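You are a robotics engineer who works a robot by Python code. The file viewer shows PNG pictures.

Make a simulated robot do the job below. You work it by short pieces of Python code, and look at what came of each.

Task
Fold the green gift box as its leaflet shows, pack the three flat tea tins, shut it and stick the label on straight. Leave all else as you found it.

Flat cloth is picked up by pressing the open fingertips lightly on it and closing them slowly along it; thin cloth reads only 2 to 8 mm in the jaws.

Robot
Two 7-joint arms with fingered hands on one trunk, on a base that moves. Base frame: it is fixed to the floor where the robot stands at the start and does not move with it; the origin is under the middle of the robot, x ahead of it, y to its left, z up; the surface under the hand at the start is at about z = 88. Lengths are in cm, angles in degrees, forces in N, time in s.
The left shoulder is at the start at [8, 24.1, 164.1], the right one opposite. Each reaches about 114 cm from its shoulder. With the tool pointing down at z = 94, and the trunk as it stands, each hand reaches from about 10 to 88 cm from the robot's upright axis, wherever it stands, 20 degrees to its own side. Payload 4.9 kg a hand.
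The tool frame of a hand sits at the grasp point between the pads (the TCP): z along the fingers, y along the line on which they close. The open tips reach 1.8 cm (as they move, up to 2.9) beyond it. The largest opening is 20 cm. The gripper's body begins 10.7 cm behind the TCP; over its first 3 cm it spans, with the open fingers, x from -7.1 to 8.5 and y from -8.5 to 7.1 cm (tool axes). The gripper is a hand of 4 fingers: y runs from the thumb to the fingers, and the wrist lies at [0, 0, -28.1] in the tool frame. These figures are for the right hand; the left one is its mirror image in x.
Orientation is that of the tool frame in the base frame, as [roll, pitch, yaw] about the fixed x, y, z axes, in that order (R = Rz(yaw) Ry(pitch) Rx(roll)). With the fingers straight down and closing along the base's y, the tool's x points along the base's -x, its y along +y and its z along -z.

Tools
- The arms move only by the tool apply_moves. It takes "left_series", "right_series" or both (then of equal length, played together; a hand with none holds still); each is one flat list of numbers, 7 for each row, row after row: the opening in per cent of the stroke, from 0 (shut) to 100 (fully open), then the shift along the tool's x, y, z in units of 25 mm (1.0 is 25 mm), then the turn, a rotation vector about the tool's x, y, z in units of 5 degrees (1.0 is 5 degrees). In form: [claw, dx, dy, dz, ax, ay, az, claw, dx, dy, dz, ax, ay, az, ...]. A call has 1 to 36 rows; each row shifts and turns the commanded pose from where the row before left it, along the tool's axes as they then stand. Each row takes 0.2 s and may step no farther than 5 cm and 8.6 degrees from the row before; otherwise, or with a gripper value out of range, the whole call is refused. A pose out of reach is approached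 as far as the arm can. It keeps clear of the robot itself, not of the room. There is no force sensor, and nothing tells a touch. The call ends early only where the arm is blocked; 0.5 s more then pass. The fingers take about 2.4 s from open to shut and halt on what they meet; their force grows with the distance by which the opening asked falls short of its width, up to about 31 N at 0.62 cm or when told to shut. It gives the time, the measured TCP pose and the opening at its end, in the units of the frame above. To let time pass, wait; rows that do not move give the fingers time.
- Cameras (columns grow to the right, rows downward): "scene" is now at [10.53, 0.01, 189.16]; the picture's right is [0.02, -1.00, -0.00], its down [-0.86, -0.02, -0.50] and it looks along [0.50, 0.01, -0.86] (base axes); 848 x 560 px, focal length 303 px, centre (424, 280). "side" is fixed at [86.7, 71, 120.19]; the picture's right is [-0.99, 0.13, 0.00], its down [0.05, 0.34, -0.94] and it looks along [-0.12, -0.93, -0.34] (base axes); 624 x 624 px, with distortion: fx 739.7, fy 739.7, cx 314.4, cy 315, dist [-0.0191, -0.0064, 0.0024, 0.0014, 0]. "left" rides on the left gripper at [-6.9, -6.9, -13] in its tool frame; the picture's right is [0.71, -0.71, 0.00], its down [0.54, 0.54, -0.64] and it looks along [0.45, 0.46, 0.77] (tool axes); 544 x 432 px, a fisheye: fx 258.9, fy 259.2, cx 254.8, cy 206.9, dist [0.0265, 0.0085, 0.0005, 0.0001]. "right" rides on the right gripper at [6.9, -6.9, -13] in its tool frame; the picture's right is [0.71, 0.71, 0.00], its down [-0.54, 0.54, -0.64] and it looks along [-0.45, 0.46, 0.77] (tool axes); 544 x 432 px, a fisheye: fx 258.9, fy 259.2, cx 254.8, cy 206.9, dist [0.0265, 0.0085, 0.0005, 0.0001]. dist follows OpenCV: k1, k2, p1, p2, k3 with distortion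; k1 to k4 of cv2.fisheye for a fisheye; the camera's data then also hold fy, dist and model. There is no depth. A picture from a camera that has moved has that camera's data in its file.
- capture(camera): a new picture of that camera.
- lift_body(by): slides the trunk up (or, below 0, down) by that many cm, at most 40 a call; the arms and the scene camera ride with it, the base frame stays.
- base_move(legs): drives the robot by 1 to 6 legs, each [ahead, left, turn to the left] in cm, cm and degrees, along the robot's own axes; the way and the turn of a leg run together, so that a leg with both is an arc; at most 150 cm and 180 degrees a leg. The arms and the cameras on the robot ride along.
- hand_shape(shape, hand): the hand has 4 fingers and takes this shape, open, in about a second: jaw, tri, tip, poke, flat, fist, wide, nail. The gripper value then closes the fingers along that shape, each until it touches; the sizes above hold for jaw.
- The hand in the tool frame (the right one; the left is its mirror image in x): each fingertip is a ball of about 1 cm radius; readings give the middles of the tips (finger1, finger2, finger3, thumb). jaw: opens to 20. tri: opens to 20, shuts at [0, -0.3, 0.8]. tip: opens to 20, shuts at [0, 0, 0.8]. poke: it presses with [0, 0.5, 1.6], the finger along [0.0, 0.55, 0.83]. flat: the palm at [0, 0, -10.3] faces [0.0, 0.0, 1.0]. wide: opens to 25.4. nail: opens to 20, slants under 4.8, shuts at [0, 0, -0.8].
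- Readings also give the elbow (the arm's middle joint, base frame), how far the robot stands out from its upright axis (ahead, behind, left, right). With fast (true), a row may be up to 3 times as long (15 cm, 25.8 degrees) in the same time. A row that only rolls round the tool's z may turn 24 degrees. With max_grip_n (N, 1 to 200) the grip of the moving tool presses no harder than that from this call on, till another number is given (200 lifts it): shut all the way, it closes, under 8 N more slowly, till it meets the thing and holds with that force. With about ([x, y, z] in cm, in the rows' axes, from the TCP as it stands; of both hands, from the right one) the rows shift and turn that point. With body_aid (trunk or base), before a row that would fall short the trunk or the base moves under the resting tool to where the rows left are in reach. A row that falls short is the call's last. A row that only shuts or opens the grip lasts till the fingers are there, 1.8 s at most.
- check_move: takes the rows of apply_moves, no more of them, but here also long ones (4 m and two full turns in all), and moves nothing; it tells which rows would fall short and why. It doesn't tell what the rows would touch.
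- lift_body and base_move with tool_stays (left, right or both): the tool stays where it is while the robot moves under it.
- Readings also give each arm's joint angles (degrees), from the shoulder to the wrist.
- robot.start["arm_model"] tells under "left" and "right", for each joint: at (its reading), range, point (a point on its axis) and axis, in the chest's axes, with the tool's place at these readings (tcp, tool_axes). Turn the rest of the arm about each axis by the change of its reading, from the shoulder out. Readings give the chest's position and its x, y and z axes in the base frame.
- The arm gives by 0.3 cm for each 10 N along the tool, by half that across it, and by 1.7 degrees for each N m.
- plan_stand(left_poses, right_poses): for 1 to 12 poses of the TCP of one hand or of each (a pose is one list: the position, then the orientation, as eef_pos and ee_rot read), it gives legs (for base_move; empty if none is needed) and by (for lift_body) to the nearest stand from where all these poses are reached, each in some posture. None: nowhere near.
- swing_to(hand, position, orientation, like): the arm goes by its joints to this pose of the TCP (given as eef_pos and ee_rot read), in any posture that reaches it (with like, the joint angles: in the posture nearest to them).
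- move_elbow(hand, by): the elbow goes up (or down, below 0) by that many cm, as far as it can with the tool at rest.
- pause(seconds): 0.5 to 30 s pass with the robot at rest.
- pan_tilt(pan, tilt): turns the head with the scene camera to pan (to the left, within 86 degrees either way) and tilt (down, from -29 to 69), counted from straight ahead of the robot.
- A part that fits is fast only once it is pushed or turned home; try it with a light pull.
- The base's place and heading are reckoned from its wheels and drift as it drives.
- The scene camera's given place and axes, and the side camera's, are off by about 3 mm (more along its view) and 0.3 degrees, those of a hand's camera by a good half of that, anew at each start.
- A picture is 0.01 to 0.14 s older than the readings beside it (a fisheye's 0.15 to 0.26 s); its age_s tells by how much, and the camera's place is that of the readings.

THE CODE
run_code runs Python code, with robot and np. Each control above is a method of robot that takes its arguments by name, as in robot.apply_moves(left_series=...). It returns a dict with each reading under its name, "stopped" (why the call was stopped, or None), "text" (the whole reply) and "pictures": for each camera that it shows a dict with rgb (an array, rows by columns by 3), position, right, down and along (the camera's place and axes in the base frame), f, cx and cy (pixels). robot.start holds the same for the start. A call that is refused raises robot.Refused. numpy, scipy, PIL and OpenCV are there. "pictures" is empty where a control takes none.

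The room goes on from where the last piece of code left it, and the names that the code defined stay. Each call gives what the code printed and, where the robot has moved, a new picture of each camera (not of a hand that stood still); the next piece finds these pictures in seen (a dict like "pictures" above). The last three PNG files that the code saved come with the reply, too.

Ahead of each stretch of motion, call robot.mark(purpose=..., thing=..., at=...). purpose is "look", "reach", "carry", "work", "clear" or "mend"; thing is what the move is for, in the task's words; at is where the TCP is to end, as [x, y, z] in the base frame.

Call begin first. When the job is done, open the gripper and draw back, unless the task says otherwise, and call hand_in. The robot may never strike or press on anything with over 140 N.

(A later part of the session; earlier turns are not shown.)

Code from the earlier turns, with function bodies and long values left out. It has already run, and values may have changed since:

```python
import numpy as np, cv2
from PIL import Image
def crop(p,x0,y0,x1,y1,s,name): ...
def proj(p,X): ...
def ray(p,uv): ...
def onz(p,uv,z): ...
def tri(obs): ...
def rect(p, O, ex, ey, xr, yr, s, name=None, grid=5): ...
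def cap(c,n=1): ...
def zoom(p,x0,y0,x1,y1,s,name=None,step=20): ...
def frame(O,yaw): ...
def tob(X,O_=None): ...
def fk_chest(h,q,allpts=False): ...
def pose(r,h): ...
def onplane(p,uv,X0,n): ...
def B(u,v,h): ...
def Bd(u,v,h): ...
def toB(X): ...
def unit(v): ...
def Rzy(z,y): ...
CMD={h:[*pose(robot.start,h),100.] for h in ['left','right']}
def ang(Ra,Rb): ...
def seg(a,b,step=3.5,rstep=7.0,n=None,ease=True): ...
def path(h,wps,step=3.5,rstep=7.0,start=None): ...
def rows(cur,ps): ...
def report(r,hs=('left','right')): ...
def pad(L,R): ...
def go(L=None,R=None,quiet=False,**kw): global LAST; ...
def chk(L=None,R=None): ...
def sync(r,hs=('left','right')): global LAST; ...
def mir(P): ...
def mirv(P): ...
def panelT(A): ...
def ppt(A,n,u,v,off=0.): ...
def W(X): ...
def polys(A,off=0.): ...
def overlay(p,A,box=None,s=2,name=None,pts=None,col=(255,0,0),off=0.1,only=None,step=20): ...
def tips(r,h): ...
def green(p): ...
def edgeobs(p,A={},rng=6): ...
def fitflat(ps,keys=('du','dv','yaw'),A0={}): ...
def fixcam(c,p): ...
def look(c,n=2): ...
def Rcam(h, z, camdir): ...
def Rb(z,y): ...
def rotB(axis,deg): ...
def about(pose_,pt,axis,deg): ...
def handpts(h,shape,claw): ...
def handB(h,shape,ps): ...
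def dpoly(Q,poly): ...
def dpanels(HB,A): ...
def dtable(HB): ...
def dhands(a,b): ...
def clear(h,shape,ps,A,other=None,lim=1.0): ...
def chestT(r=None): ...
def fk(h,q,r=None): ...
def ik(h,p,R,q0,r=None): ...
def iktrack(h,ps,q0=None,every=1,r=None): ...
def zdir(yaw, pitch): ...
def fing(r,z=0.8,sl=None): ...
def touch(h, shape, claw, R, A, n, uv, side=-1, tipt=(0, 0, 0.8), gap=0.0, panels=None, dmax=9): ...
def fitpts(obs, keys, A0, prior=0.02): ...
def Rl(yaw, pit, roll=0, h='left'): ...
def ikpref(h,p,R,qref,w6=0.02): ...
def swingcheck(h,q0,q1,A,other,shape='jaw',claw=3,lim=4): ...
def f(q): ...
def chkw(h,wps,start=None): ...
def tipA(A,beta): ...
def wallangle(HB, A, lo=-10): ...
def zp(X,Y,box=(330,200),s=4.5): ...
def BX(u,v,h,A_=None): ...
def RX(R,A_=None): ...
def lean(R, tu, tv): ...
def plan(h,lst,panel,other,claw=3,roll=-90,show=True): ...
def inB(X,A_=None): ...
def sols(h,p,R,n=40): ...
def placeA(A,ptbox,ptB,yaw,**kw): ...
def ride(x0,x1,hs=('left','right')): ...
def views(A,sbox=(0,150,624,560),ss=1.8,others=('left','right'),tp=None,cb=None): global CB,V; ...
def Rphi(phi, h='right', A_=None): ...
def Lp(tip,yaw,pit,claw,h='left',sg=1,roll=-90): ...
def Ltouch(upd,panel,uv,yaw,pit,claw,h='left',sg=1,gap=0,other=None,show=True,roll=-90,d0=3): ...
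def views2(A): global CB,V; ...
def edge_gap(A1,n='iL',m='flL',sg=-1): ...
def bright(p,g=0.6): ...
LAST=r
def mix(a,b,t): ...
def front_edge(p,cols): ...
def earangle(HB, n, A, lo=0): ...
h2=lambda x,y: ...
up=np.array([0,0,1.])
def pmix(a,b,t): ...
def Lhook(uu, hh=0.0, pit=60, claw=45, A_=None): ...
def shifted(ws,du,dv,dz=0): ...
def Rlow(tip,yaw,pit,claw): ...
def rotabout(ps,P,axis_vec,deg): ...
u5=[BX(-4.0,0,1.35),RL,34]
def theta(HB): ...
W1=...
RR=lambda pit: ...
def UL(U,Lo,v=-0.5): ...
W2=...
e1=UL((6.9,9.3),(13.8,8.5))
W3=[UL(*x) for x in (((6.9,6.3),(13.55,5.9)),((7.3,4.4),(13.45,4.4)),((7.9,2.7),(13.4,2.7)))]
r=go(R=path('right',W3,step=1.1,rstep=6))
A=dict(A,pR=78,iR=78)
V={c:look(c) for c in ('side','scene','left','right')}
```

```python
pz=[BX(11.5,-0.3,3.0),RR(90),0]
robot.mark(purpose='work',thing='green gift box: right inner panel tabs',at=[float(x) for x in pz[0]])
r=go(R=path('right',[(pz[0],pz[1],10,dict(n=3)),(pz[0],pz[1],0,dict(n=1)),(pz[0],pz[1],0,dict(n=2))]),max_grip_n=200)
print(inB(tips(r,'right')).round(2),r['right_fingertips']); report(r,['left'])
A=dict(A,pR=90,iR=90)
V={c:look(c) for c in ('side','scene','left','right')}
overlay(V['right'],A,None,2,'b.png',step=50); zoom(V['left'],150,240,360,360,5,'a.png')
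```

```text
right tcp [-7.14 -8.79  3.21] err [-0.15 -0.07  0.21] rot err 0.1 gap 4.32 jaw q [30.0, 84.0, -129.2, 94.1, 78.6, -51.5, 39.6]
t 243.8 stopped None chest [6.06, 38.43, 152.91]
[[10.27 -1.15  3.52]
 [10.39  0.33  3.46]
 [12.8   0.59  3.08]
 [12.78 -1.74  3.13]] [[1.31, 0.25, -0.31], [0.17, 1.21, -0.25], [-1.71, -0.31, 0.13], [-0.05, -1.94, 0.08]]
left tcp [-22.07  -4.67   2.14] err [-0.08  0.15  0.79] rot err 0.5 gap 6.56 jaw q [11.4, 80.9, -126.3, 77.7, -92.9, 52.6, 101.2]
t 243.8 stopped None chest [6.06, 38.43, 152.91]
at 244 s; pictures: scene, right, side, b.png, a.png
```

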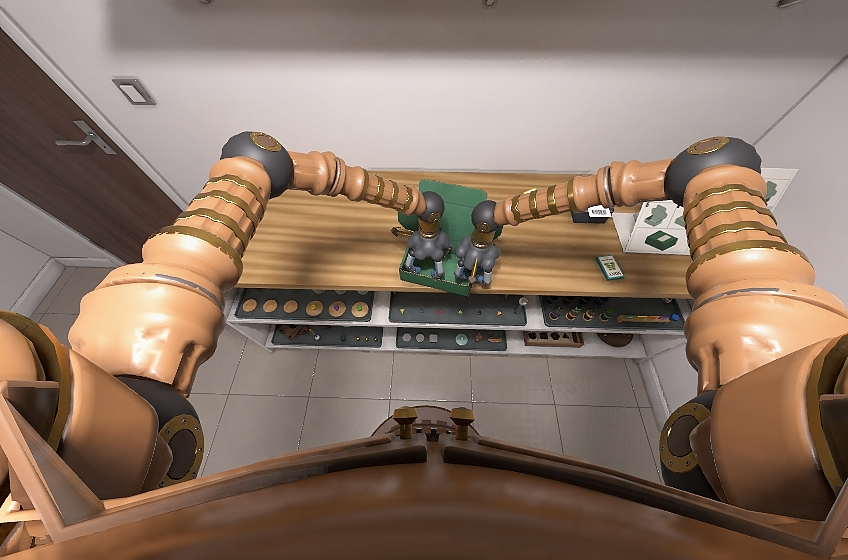

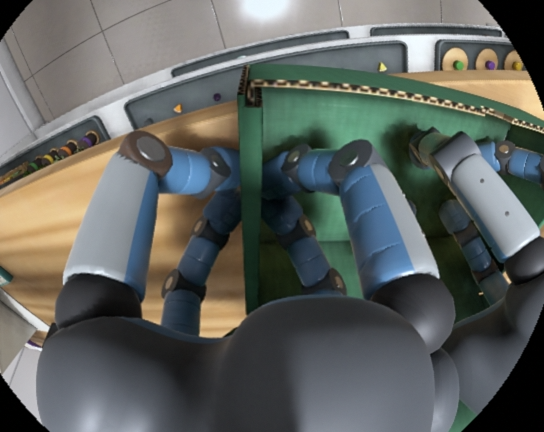

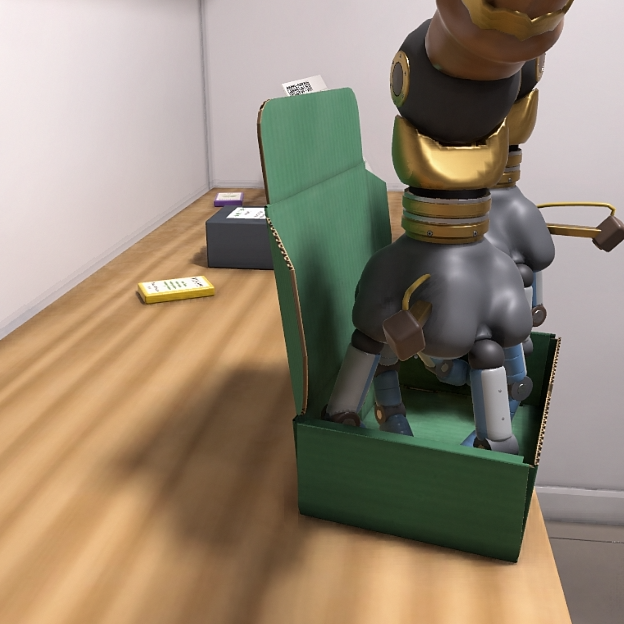

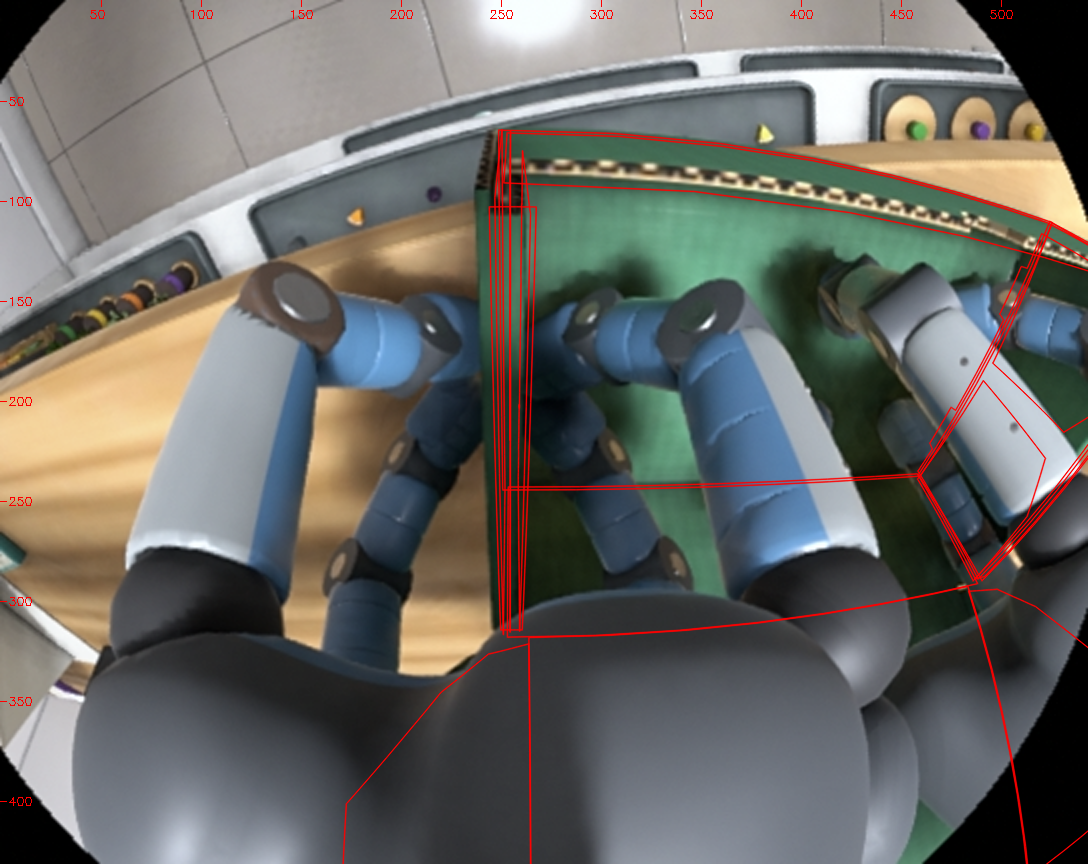

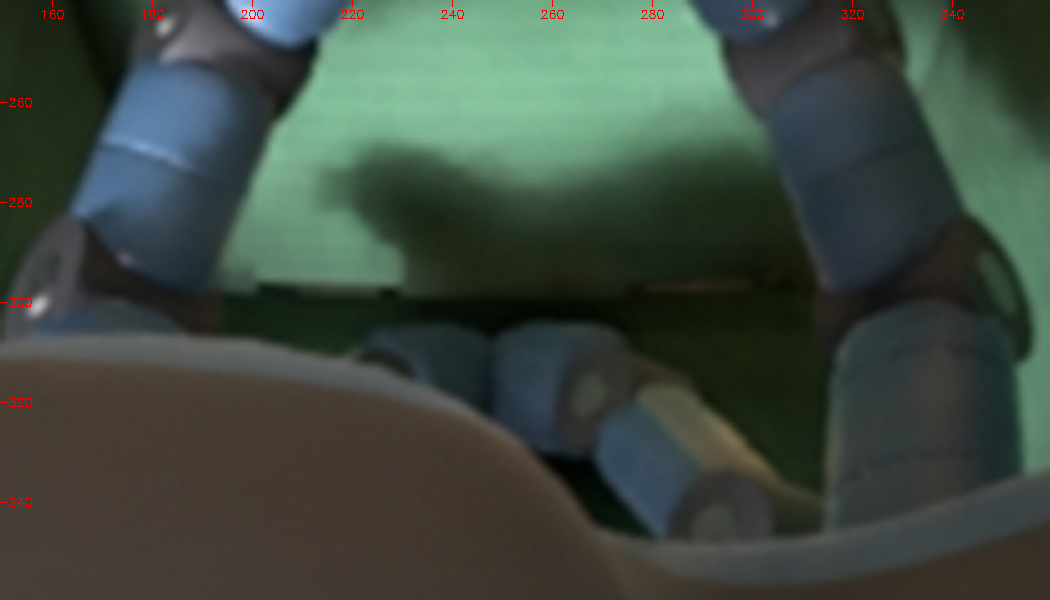

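```python
r0=CMD['right']
o2=[BX(11.6,-0.3,10.4),r0[1],24]
robot.mark(purpose='clear',thing='green gift box: right side wall',at=[float(x) for x in o2[0]])
r=go(R=path('right',[(r0[0]+0.2*up,None,24,dict(n=1)),(r0[0]+0.4*up,None,24,dict(n=2)),o2]))
V={c:look(c) for c in ('side','scene','left','right')}
overlay(V['right'],A,None,2,'b.png',step=50); zoom(V['left'],150,240,360,360,5,'a.png')
overlay(V['scene'],A,(370,160,530,310),6,'c.png'); CB=((370,160),6)
```

```text
right tcp [-6.78 -8.81 10.37] err [ 0.11 -0.06 -0.03] rot err 0.2 gap 4.69 jaw q [32.8, 90.0, -125.3, 101.0, 81.9, -55.3, 40.0]
t 245.7 stopped None chest [6.2, 38.41, 152.92]
at 246 s; pictures: scene, right, left, side, b.png, a.png, c.png
```

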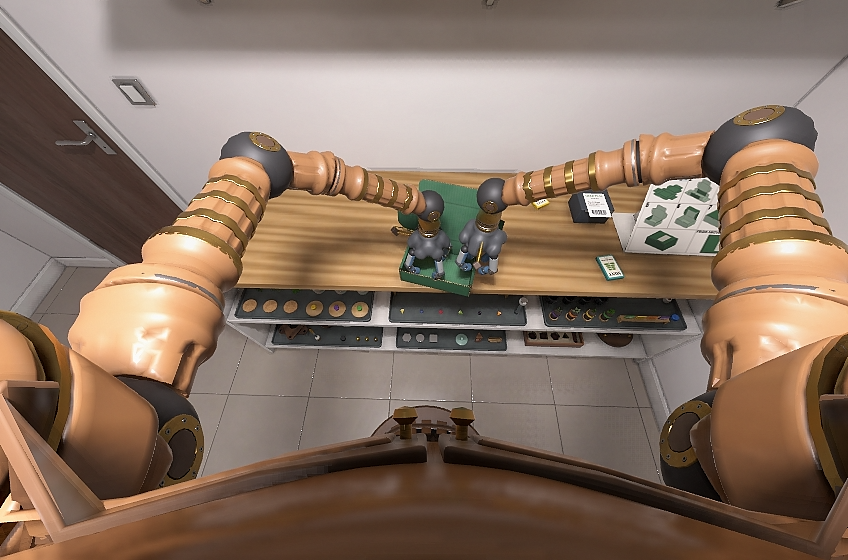

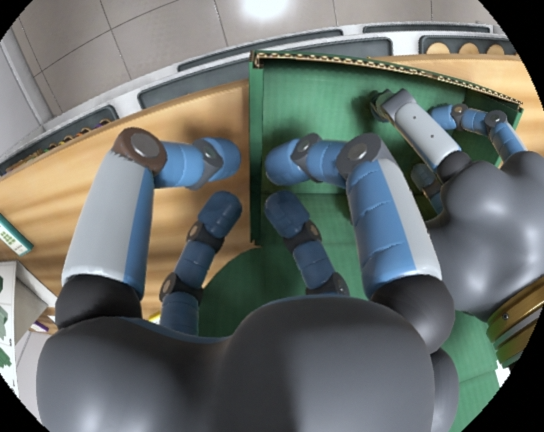

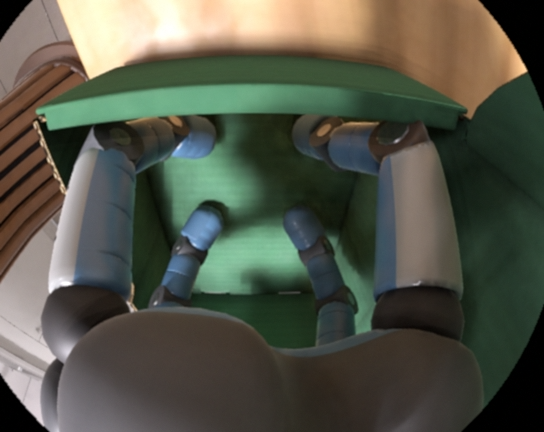

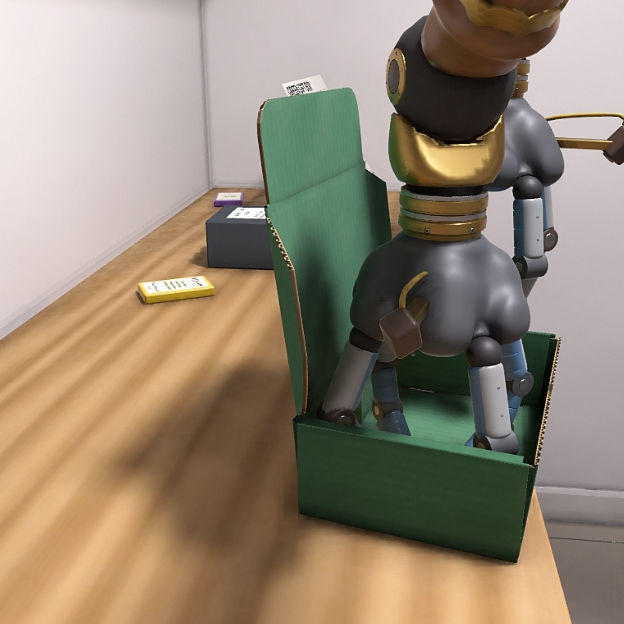

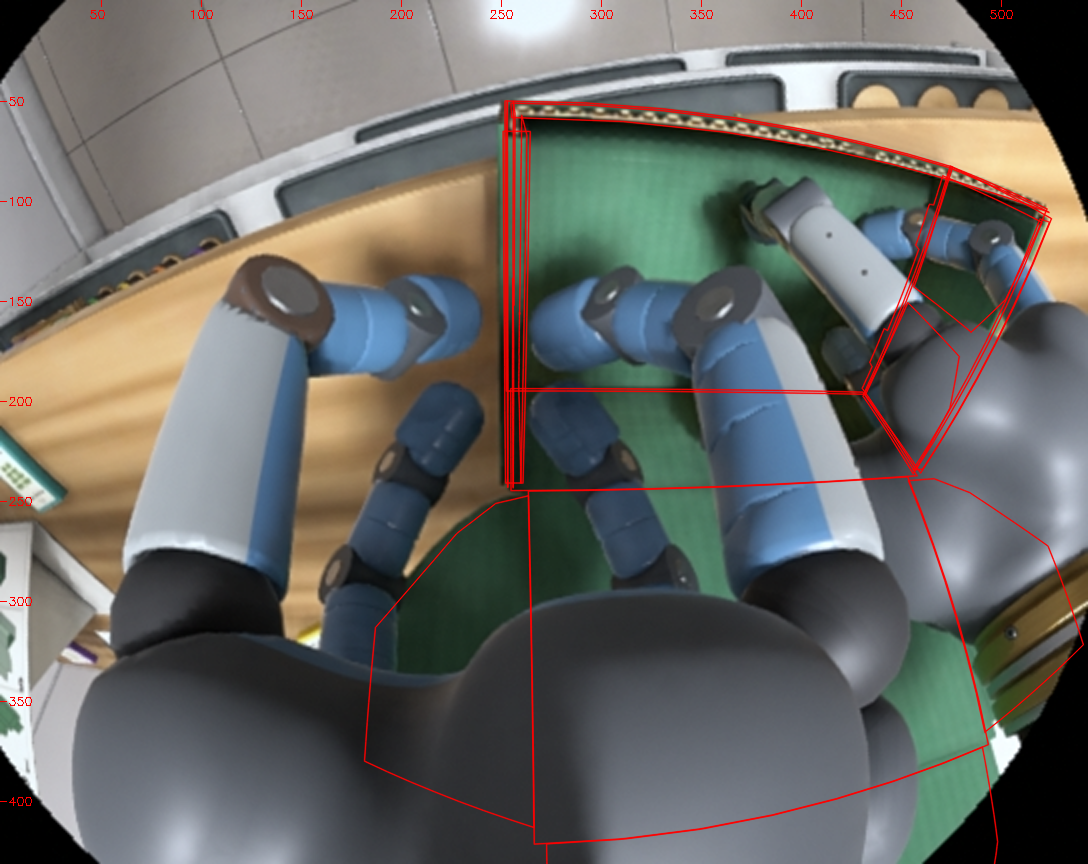

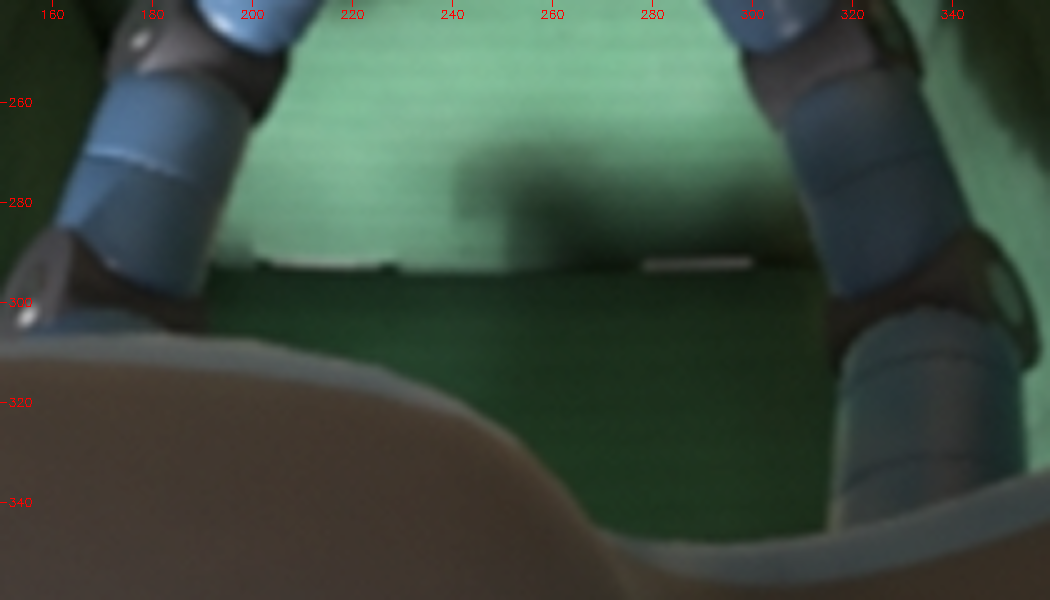

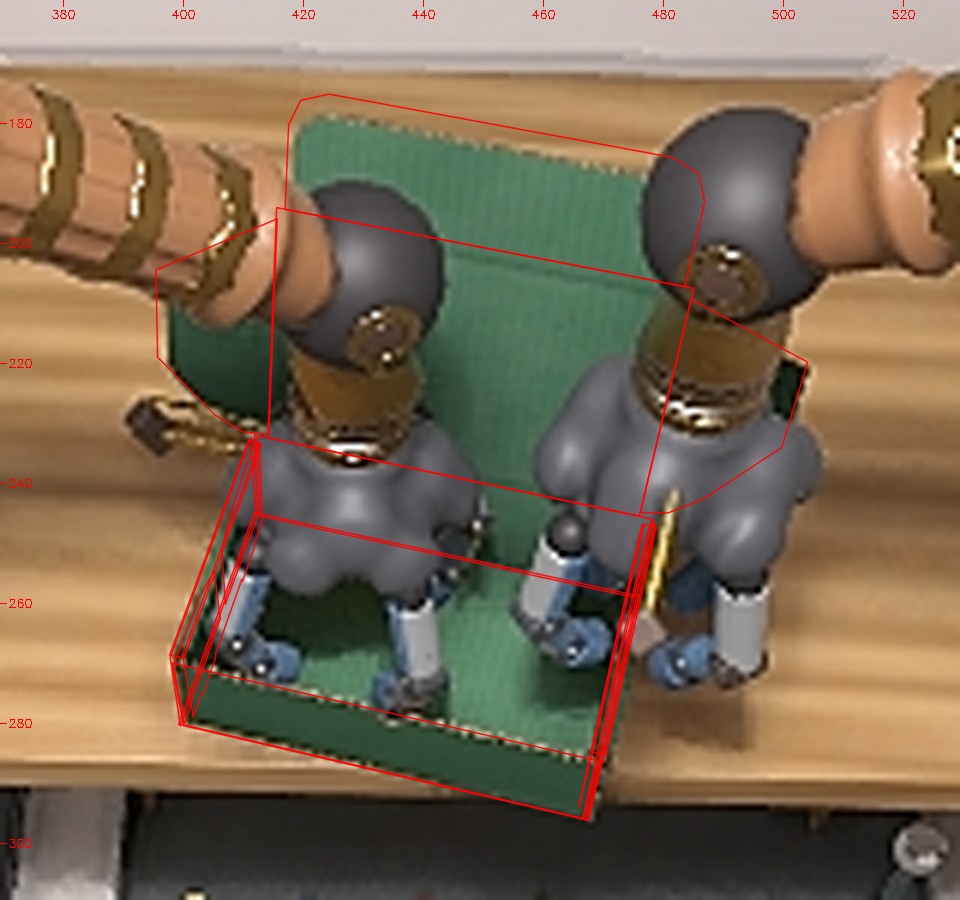

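```python
A=dict(A,front=88.5,back=89.3,lid=-9.3,du=-18.0)
HL=handB('left','jaw',[*pose(LAST,'left'),34])
def PT(A_,n):
    R,t=panelT(A_)[n]; o=W(t); M=np.stack([W(t+R[:,i])-o for i in range(3)],1); return M,o   # panel axes and origin in the base frame
def tuckgrip(lid,th,cam,claw,uu=8.4,d=4.4,tilt=10):
    M,o=PT(dict(A,lid=lid,tuck=th),'tuck'); X=o+M@np.array([uu,30.05+d,0])
    z=M@np.array([-np.cos(np.radians(tilt)),-np.sin(np.radians(tilt)),0]); n=M[:,2]; e=np.cross(n,z)
    if e@M[:,1]<0: e=-e
    c={'in':n,'tip':e,'out':-n}[cam]
    return [X-0.5*z,Rcam('right',z,c),claw]
r0=CMD['right']
for cam in ('in','tip','out'):
    g0=tuckgrip(-9.3,0,cam,24,uu=13); g1=tuckgrip(-9.3,0,cam,24)
    m1=pmix(r0,g0,.45); m1[0]=BX(14.5,0,20); m2=pmix(r0,g0,.85); m2[0]=BX(14.5,5,27)
    F=[tuckgrip(-9.3-8*min(1,t/60),t,cam,0) for t in range(15,121,15)]
    print(cam,chkw('right',[m1,m2,g0,g1]+F)[:250], iktrack('right',path('right',[m1,m2,g0,g1]+F)))
cam='in'
for t in range(0,121,15):
    l=-9.3-8*min(1,t/60); w=tuckgrip(l,t,cam,2); print(t,inB(w[0]).round(1),clear('right','jaw',w,dict(A,lid=l,tuck=t),HL),'| L',clear('left','jaw',[*pose(LAST,'left'),34],dict(A,lid=l,tuck=t),None,2).split('tuck')[-1][:30])
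```

```text
in right hand would fall short: row 3, 4, 5, 6, 7, 8, 9, 10, 11, 12 (row 3: the arm would meet the other arm; short by 1.4 cm and 4.0 degrees; the last pose is in reach with the trunk moved by 5.0 cm; with body_aid the robot looks for a place from which (array([  27.,   46., -109.,   89.,  -41., -114.,   48.]), np.float64(0.0))
tip right hand would fall short: row 4, 5, 6, 7, 8, 9, 10, 11, 12 (row 4: the arm would meet the other arm; short by 0.7 cm and 0.0 degrees; the last pose is in reach with the trunk moved by 5.0 cm; with body_aid the robot looks for a place from which th (array([  -3.,   83., -146.,   89.,   34., -114., -170.]), np.float64(2.07))
out right hand would fall short: row 5, 6, 7, 8, 9, 10, 11, 12 (row 5: the arm would meet the other arm; short by 0.4 cm and 10.0 degrees; the last pose is in reach with the trunk moved by 5.0 cm; with body_aid the robot looks for a place from which the  (array([  -3.,   83., -146.,   89.,   34., -114.,  -80.]), np.float64(2.07))
0 [ 8.9 11.2 26.7]  tuck:-1.3(thd@6.8,33.2+) hands:-5.3(cam/wrist) | L  base:0.2(f1d@-7.2,-2.9+) fron
15 [ 8.9 10.7 26.6]  tuck:-1.1(f1m@6.6,36.7+) hands:-4.1(cam/wrist) | L  base:0.2(f1d@-7.2,-2.9+) fron
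30 [ 8.9 10.2 26.3]  tuck:-1.1(f3d@10.1,33.7-) hands:-4.3(cam/wrist) | L  base:0.2(f1d@-7.2,-2.9+) fron
45 [ 8.9  9.7 25.8]  tuck:-1.2(thd@8.8,33.1+) hands:-3.9(cam/wrist) | L  base:0.2(f1d@-7.2,-2.9+) fron
60 [ 8.9  9.4 25.1]  tuck:-1.1(f3d@10.3,34.2-) hands:-3.8(cam/wrist) | L  base:0.2(f1d@-7.2,-2.9+) fron
75 [ 8.9  8.7 24.2]  tuck:-1.1(f1d@7.3,33.6-) hands:-3.0(cam/palm) | L  base:0.2(f1d@-7.2,-2.9+) fron
90 [ 8.9  8.2 23.1]  tuck:-1.0(f1d@8.2,33.2+) hands:-2.4(cam/palm) | L  base:0.2(f1d@-7.2,-2.9+) fron
105 [ 8.9  7.9 22. ]  tuck:-0.4(f1d@8.4,33.4+) hands:-2.3(f1p/palm) | L :1.9(wrist@-4.2,42.2+) sL:1.2(
120 [ 8.9  8.  20.8]  tuck:-0.8(f2d@8.3,33.3-) hands:-3.1(palm/palm) | L :1.2(palm@-3.1,38.9+) sL:1.2(t
at 246 s; pictures: scene, side
```

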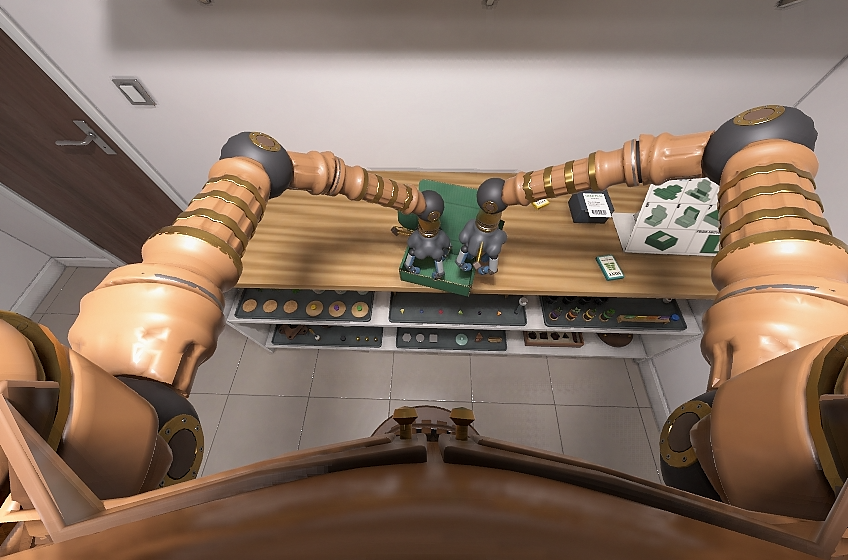

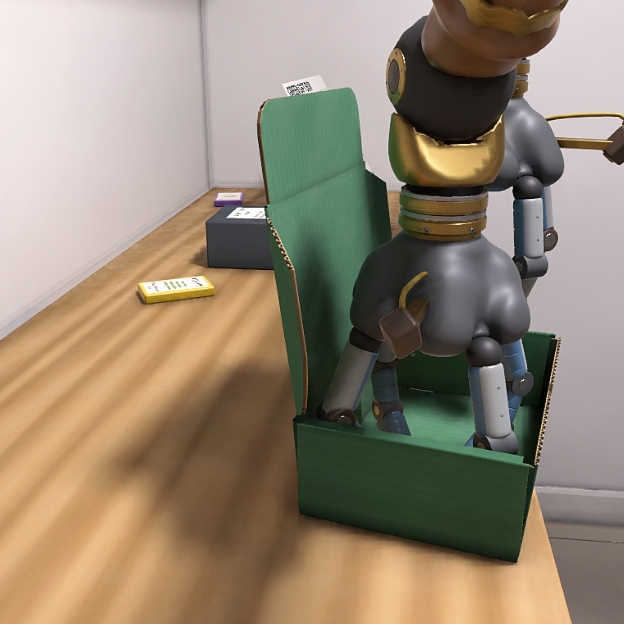

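```python
MB=np.stack([Bd(1,0,0),Bd(0,1,0),Bd(0,0,1)],1)
def Rcw(h,z,c): return Rcam(h,MB.T@z,MB.T@c)
def tuckgrip(lid,th,cam,claw,uu=8.4,d=4.4,tilt=10):
    M,o=PT(dict(A,lid=lid,tuck=th),'tuck'); X=o+M@np.array([uu,30.05+d,0])
    z=M@np.array([-np.cos(np.radians(tilt)),-np.sin(np.radians(tilt)),0]); n=M[:,2]; e=np.cross(n,z)
    if e@M[:,1]<0: e=-e
    c={'in':n,'tip':e,'out':-n}[cam]
    return [X-0.5*z,Rcw('right',z,c),claw]
for cam in ('in','tip','out'):
    g0=tuckgrip(-9.3,0,cam,24,uu=13); g1=tuckgrip(-9.3,0,cam,24)
    m1=pmix(r0,g0,.45); m1[0]=BX(14.5,0,20); m2=pmix(r0,g0,.85); m2[0]=BX(14.5,5,27)
    F=[tuckgrip(-9.3-8*min(1,t/60),t,cam,0) for t in range(15,121,15)]
    print(cam,chkw('right',[m1,m2,g0,g1]+F)[:250], iktrack('right',path('right',[m1,m2,g0,g1]+F)))
cam='in'
for t in range(0,121,15):
    l=-9.3-8*min(1,t/60); w=tuckgrip(l,t,cam,2); print(t,inB(w[0]).round(1),clear('right','jaw',w,dict(A,lid=l,tuck=t),HL))
```

```text
in every row is in reach (array([  68.,   26.,  -75.,   80.,  118.,  -62., -150.]), np.float64(0.0))
tip every row is in reach (array([ 70.,  30., -82.,  80., 125., -58., -63.]), np.float64(0.0))
out every row is in reach (array([  68.,   26.,  -75.,   80.,  -62.,   62., -150.]), np.float64(0.0))
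0 [ 8.9 11.2 26.7]  tuck:-0.3(f2d@8.0,35.3-) hands:10.5(f1d/wrist)
15 [ 8.9 10.7 26.6]  tuck:-0.3(f2d@8.0,35.3-) hands:10.1(f1d/wrist)
30 [ 8.9 10.2 26.3]  tuck:-0.3(f1d@8.0,35.3+) hands:9.9(f1d/wrist)
45 [ 8.9  9.7 25.8]  tuck:-0.3(f2d@8.0,35.3-) hands:9.8(f1d/wrist)
60 [ 8.9  9.4 25.1]  tuck:-0.3(f2d@8.0,35.3-) hands:9.8(f1d/palm)
75 [ 8.9  8.7 24.2]  tuck:-0.3(f2d@8.0,35.3-) hands:8.8(f1d/palm)
90 [ 8.9  8.2 23.1]  flR:0.5(thp@14.1,26.5+) tuck:-0.3(f2d@8.0,35.3-) hands:8.0(f1d/palm)
105 [ 8.9  7.9 22. ]  lid:0.6(thm@11.3,27.0+) flR:-0.5(thp@14.1,26.2+) tuck:-0.3(f3d@8.3,33.5-) hands:7.4(f1d/palm)
120 [ 8.9  8.  20.8]  lid:-0.2(thm@11.3,26.7+) flR:-1.3(thp@16.3,25.8-) tuck:-0.3(thd@8.3,33.5+) hands:7.1(f1d/palm)
at 246 s; pictures: scene, side
```

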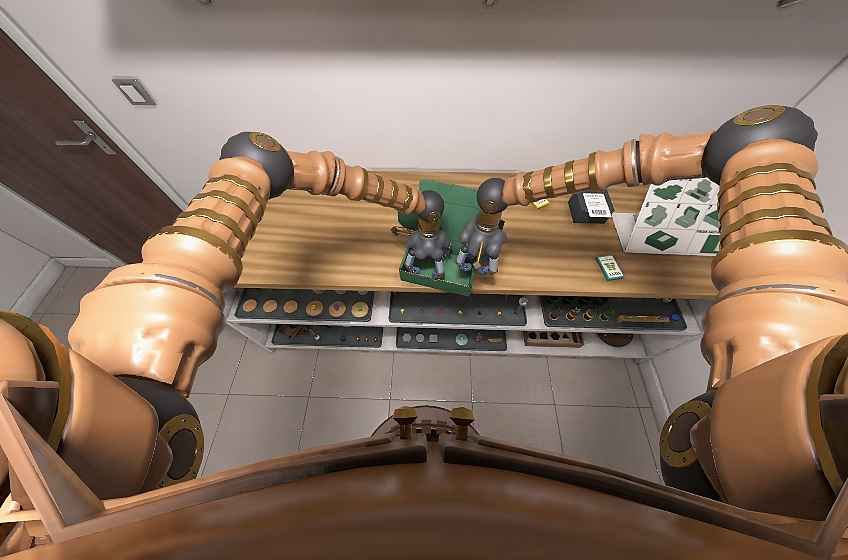

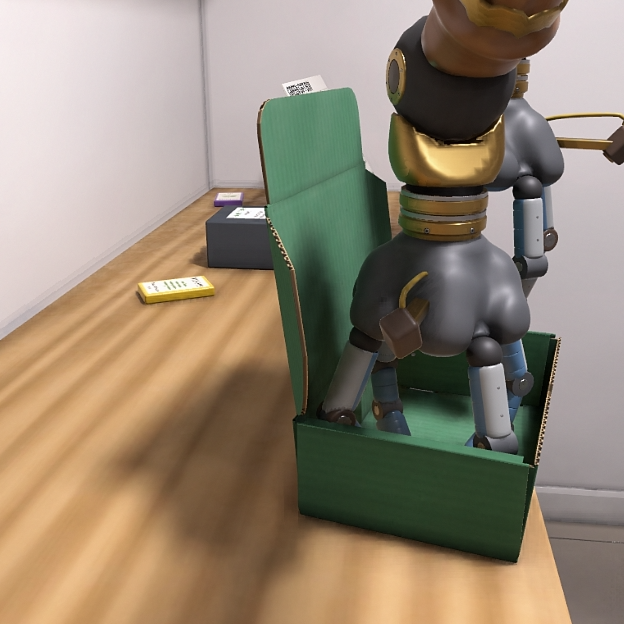

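```python
TG=lambda l,t,cl,uu=8.2:tuckgrip(l,t,'tip',cl,uu=uu,d=4.6,tilt=18)
g0=TG(-9.3,0,22,13.2); g0[0]=g0[0]+0.8*up; g1=TG(-9.3,0,22)
m1=pmix(r0,g0,.45); m1[0]=BX(15,0,19.5); m2=pmix(r0,g0,.85); m2[0]=BX(15,5,27)
P=path('right',[m1,m2,g0],rstep=8)
for w in P+[g1]: print(inB(w[0]).round(1),clear('right','jaw',w,A,HL,1.5))
for t in (90,105,118): w=TG(-17,t,2); print(t,clear('right','jaw',w,dict(A,lid=-17,tuck=t),HL))
print(chkw('right',[m1,m2,g0,g1]+[TG(-9.3-8*min(1,t/60),t,0) for t in range(15,121,15)]))
```

```text
[12.  -0.3 11.7]  hands:4.5(f1p/palm)
[12.5 -0.2 13. ]  hands:4.9(f1p/palm)
[13.  -0.2 14.3]  hands:5.7(f1m/palm)
[13.5 -0.1 15.6]  hands:6.4(f1m/palm)
[14.  -0.1 16.9]  flR:1.4(f2p@13.5,27.6+) hands:7.2(f1d/palm)
[14.5 -0.  18.2]  flR:1.3(f2p@14.8,28.4+) hands:8.1(f1d/palm)
[15.  -0.  19.5]  hands:9.0(f1d/palm)
[15.   0.8 20.8]  hands:9.6(f1d/palm)
[15.   1.7 22. ]  hands:10.3(f1d/palm)
[15.   2.5 23.2]  hands:11.2(f1d/palm)
[15.   3.3 24.5]  hands:12.0(f1d/wrist)
[15.   4.2 25.8]  hands:12.3(f1d/wrist)
[15.  5. 27.]  hands:12.5(thd/wrist)
[14.6  7.1 27.2]  hands:12.4(thd/wrist)
[14.1  9.1 27.5]  tuck:1.5(f1d@12.4,36.9+) hands:12.6(thd/wrist)
[13.7 11.2 27.7]  hands:13.1(thd/wrist)
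[ 8.7 11.2 26.9]  tuck:1.0(f1d@7.2,36.7-) hands:9.0(thd/wrist)
90  tuck:-0.3(f2d@8.2,33.7-) hands:7.5(thd/palm)
105  flR:0.5(f3p@14.2,25.9+) tuck:-0.3(f3d@8.2,33.7+) hands:6.9(thd/palm)
118  lid:0.4(f3m@11.3,26.5+) flR:-0.5(f3p@14.2,25.6+) tuck:-0.3(f1d@7.6,35.4-) hands:6.8(thd/palm)
every row is in reach
at 246 s; pictures: scene, side
```

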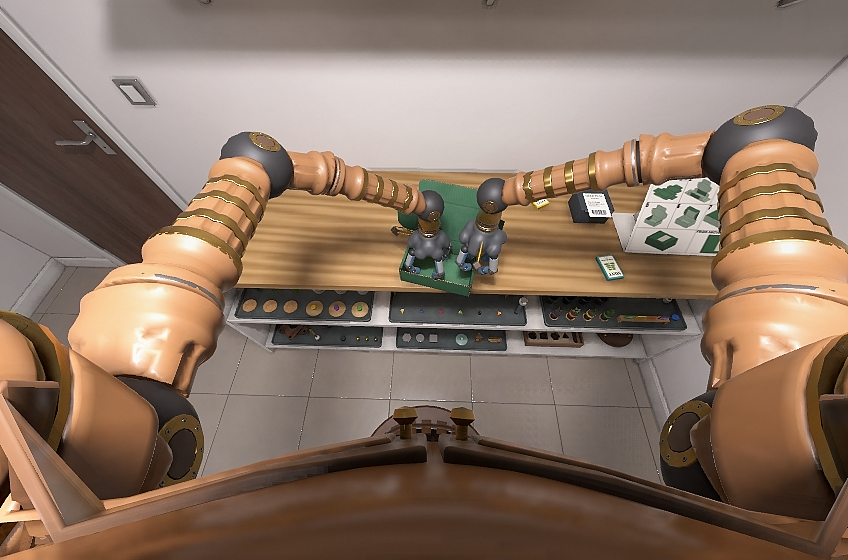

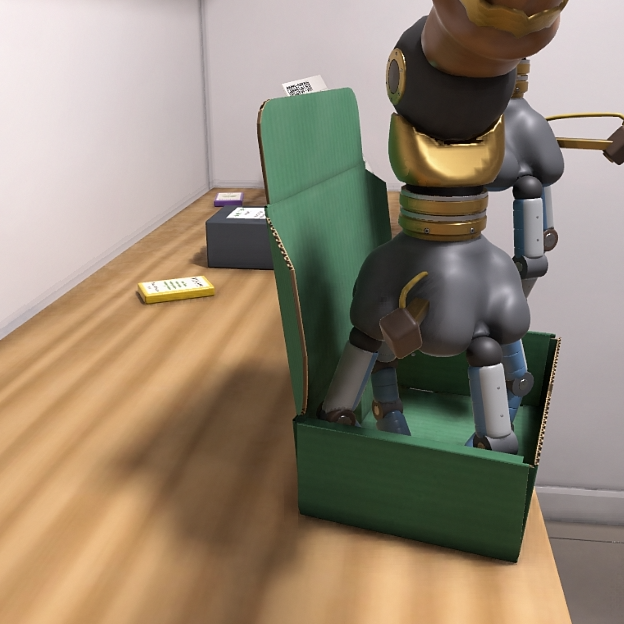

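```python
robot.mark(purpose='reach',thing='green gift box: tuck flap',at=[float(x) for x in g1[0]])
r=go(R=P)
V={c:look(c) for c in ('side','scene','left','right')}
overlay(V['right'],A,None,2,'b.png',step=50)
overlay(V['scene'],A,(370,150,530,300),6,'c.png'); CB=((370,150),6)
```

```text
right tcp [-2.21  2.01 27.63] err [-0.12  0.04 -0.09] rot err 0.4 gap 4.55 jaw q [63.6, 63.5, -95.8, 82.4, 138.3, -56.2, 57.0]
t 249.5 stopped None chest [6.0, 38.25, 152.78]
at 250 s; pictures: scene, right, side, b.png, c.png
```

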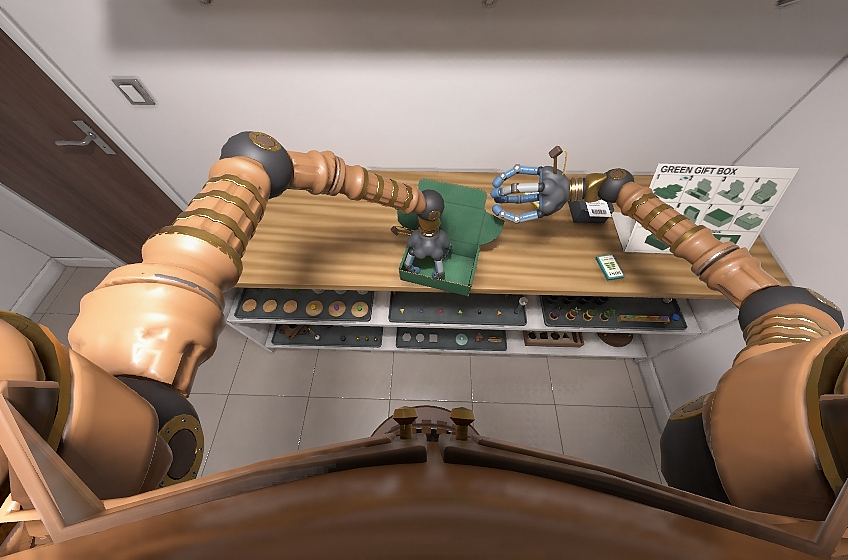

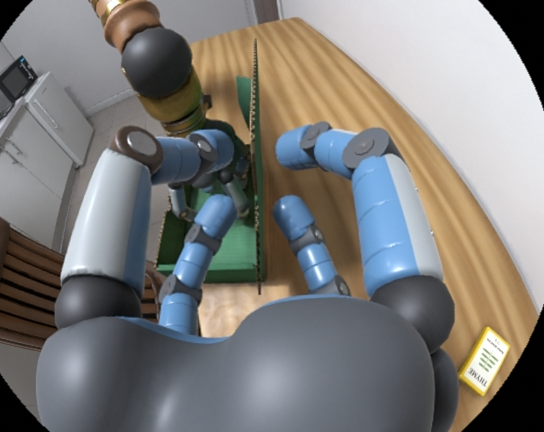

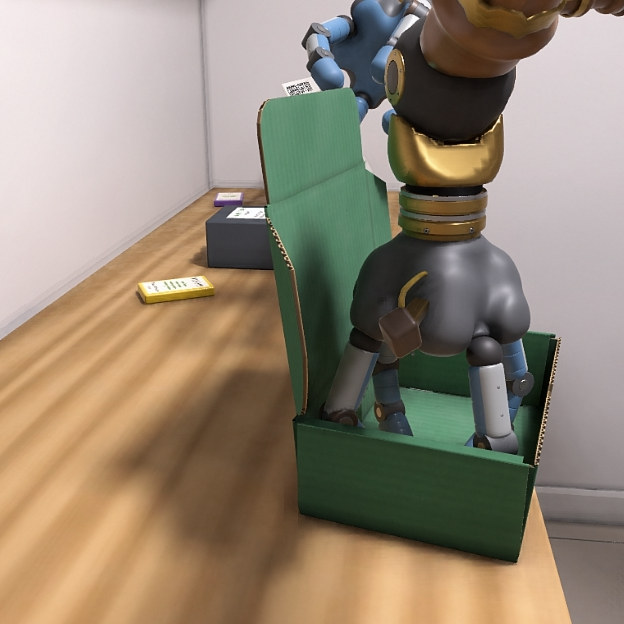

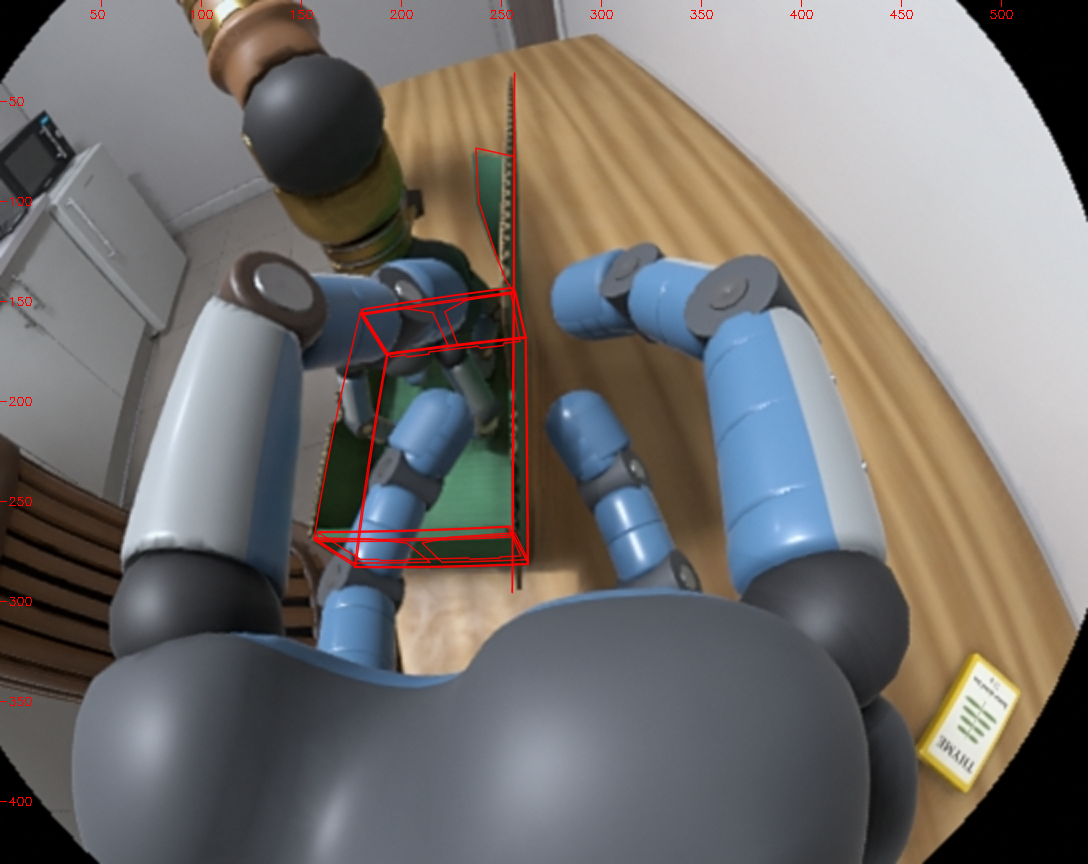

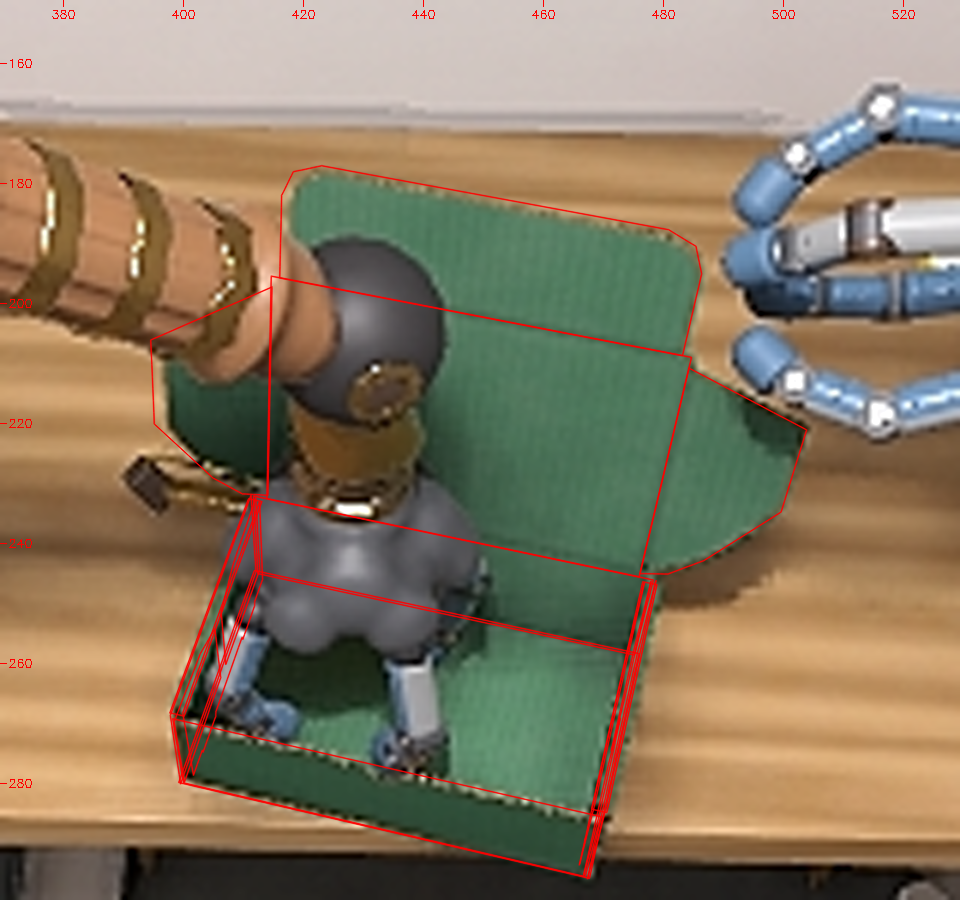

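```python
robot.mark(purpose='reach',thing='green gift box: tuck flap',at=[float(x) for x in g1[0]])
g1=TG(-9.3,0,16,7.9)
r=go(R=path('right',[g1+[dict(n=3)],(None,None,0,dict(n=1)),(None,None,0,dict(n=1))]),max_grip_n=200)
print(r['right_fingertips'])
F1=[TG(-9.3-8*min(1,t/60),t,0,7.9) for t in (7.5,15,22.5,30,37.5,45,52.5,60)]
robot.mark(purpose='work',thing='green gift box: tuck flap',at=[float(x) for x in F1[-1][0]])
r=go(R=path('right',F1,rstep=8.4))
print(r['right_fingertips'])
A2=dict(A,lid=-17.3,tuck=60)
V={c:look(c) for c in ('side','scene','left','right')}
overlay(V['right'],A2,None,2,'b.png',step=50); overlay(V['side'],A2,(200,50,560,560),1.6,'a.png',step=50)
```

```text
right tcp [-7.58  3.34 26.93] err [-0.34  0.13  0.01] rot err 0.3 gap 1.36 jaw q [59.1, 62.4, -95.5, 82.5, 137.1, -51.8, 58.5]
t 252.6 stopped None chest [6.12, 38.45, 152.67]
[[1.16, 0.33, 0.71], [0.17, 1.26, 0.19], [-0.96, 0.01, 0.08], [-0.05, -0.83, 0.54]]
right tcp [-7.97  1.29 25.62] err [-0.27  0.01  0.35] rot err 0.5 gap 1.37 jaw q [71.3, 49.1, -95.7, 96.1, 117.9, -38.6, 18.0]
t 254.7 stopped None chest [5.93, 38.34, 152.7]
[[0.99, 0.23, 0.6], [0.13, 1.21, 0.19], [-0.95, -0.11, 0.16], [-0.02, -0.96, 0.6]]
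at 255 s; pictures: scene, right, side, b.png, a.png
```

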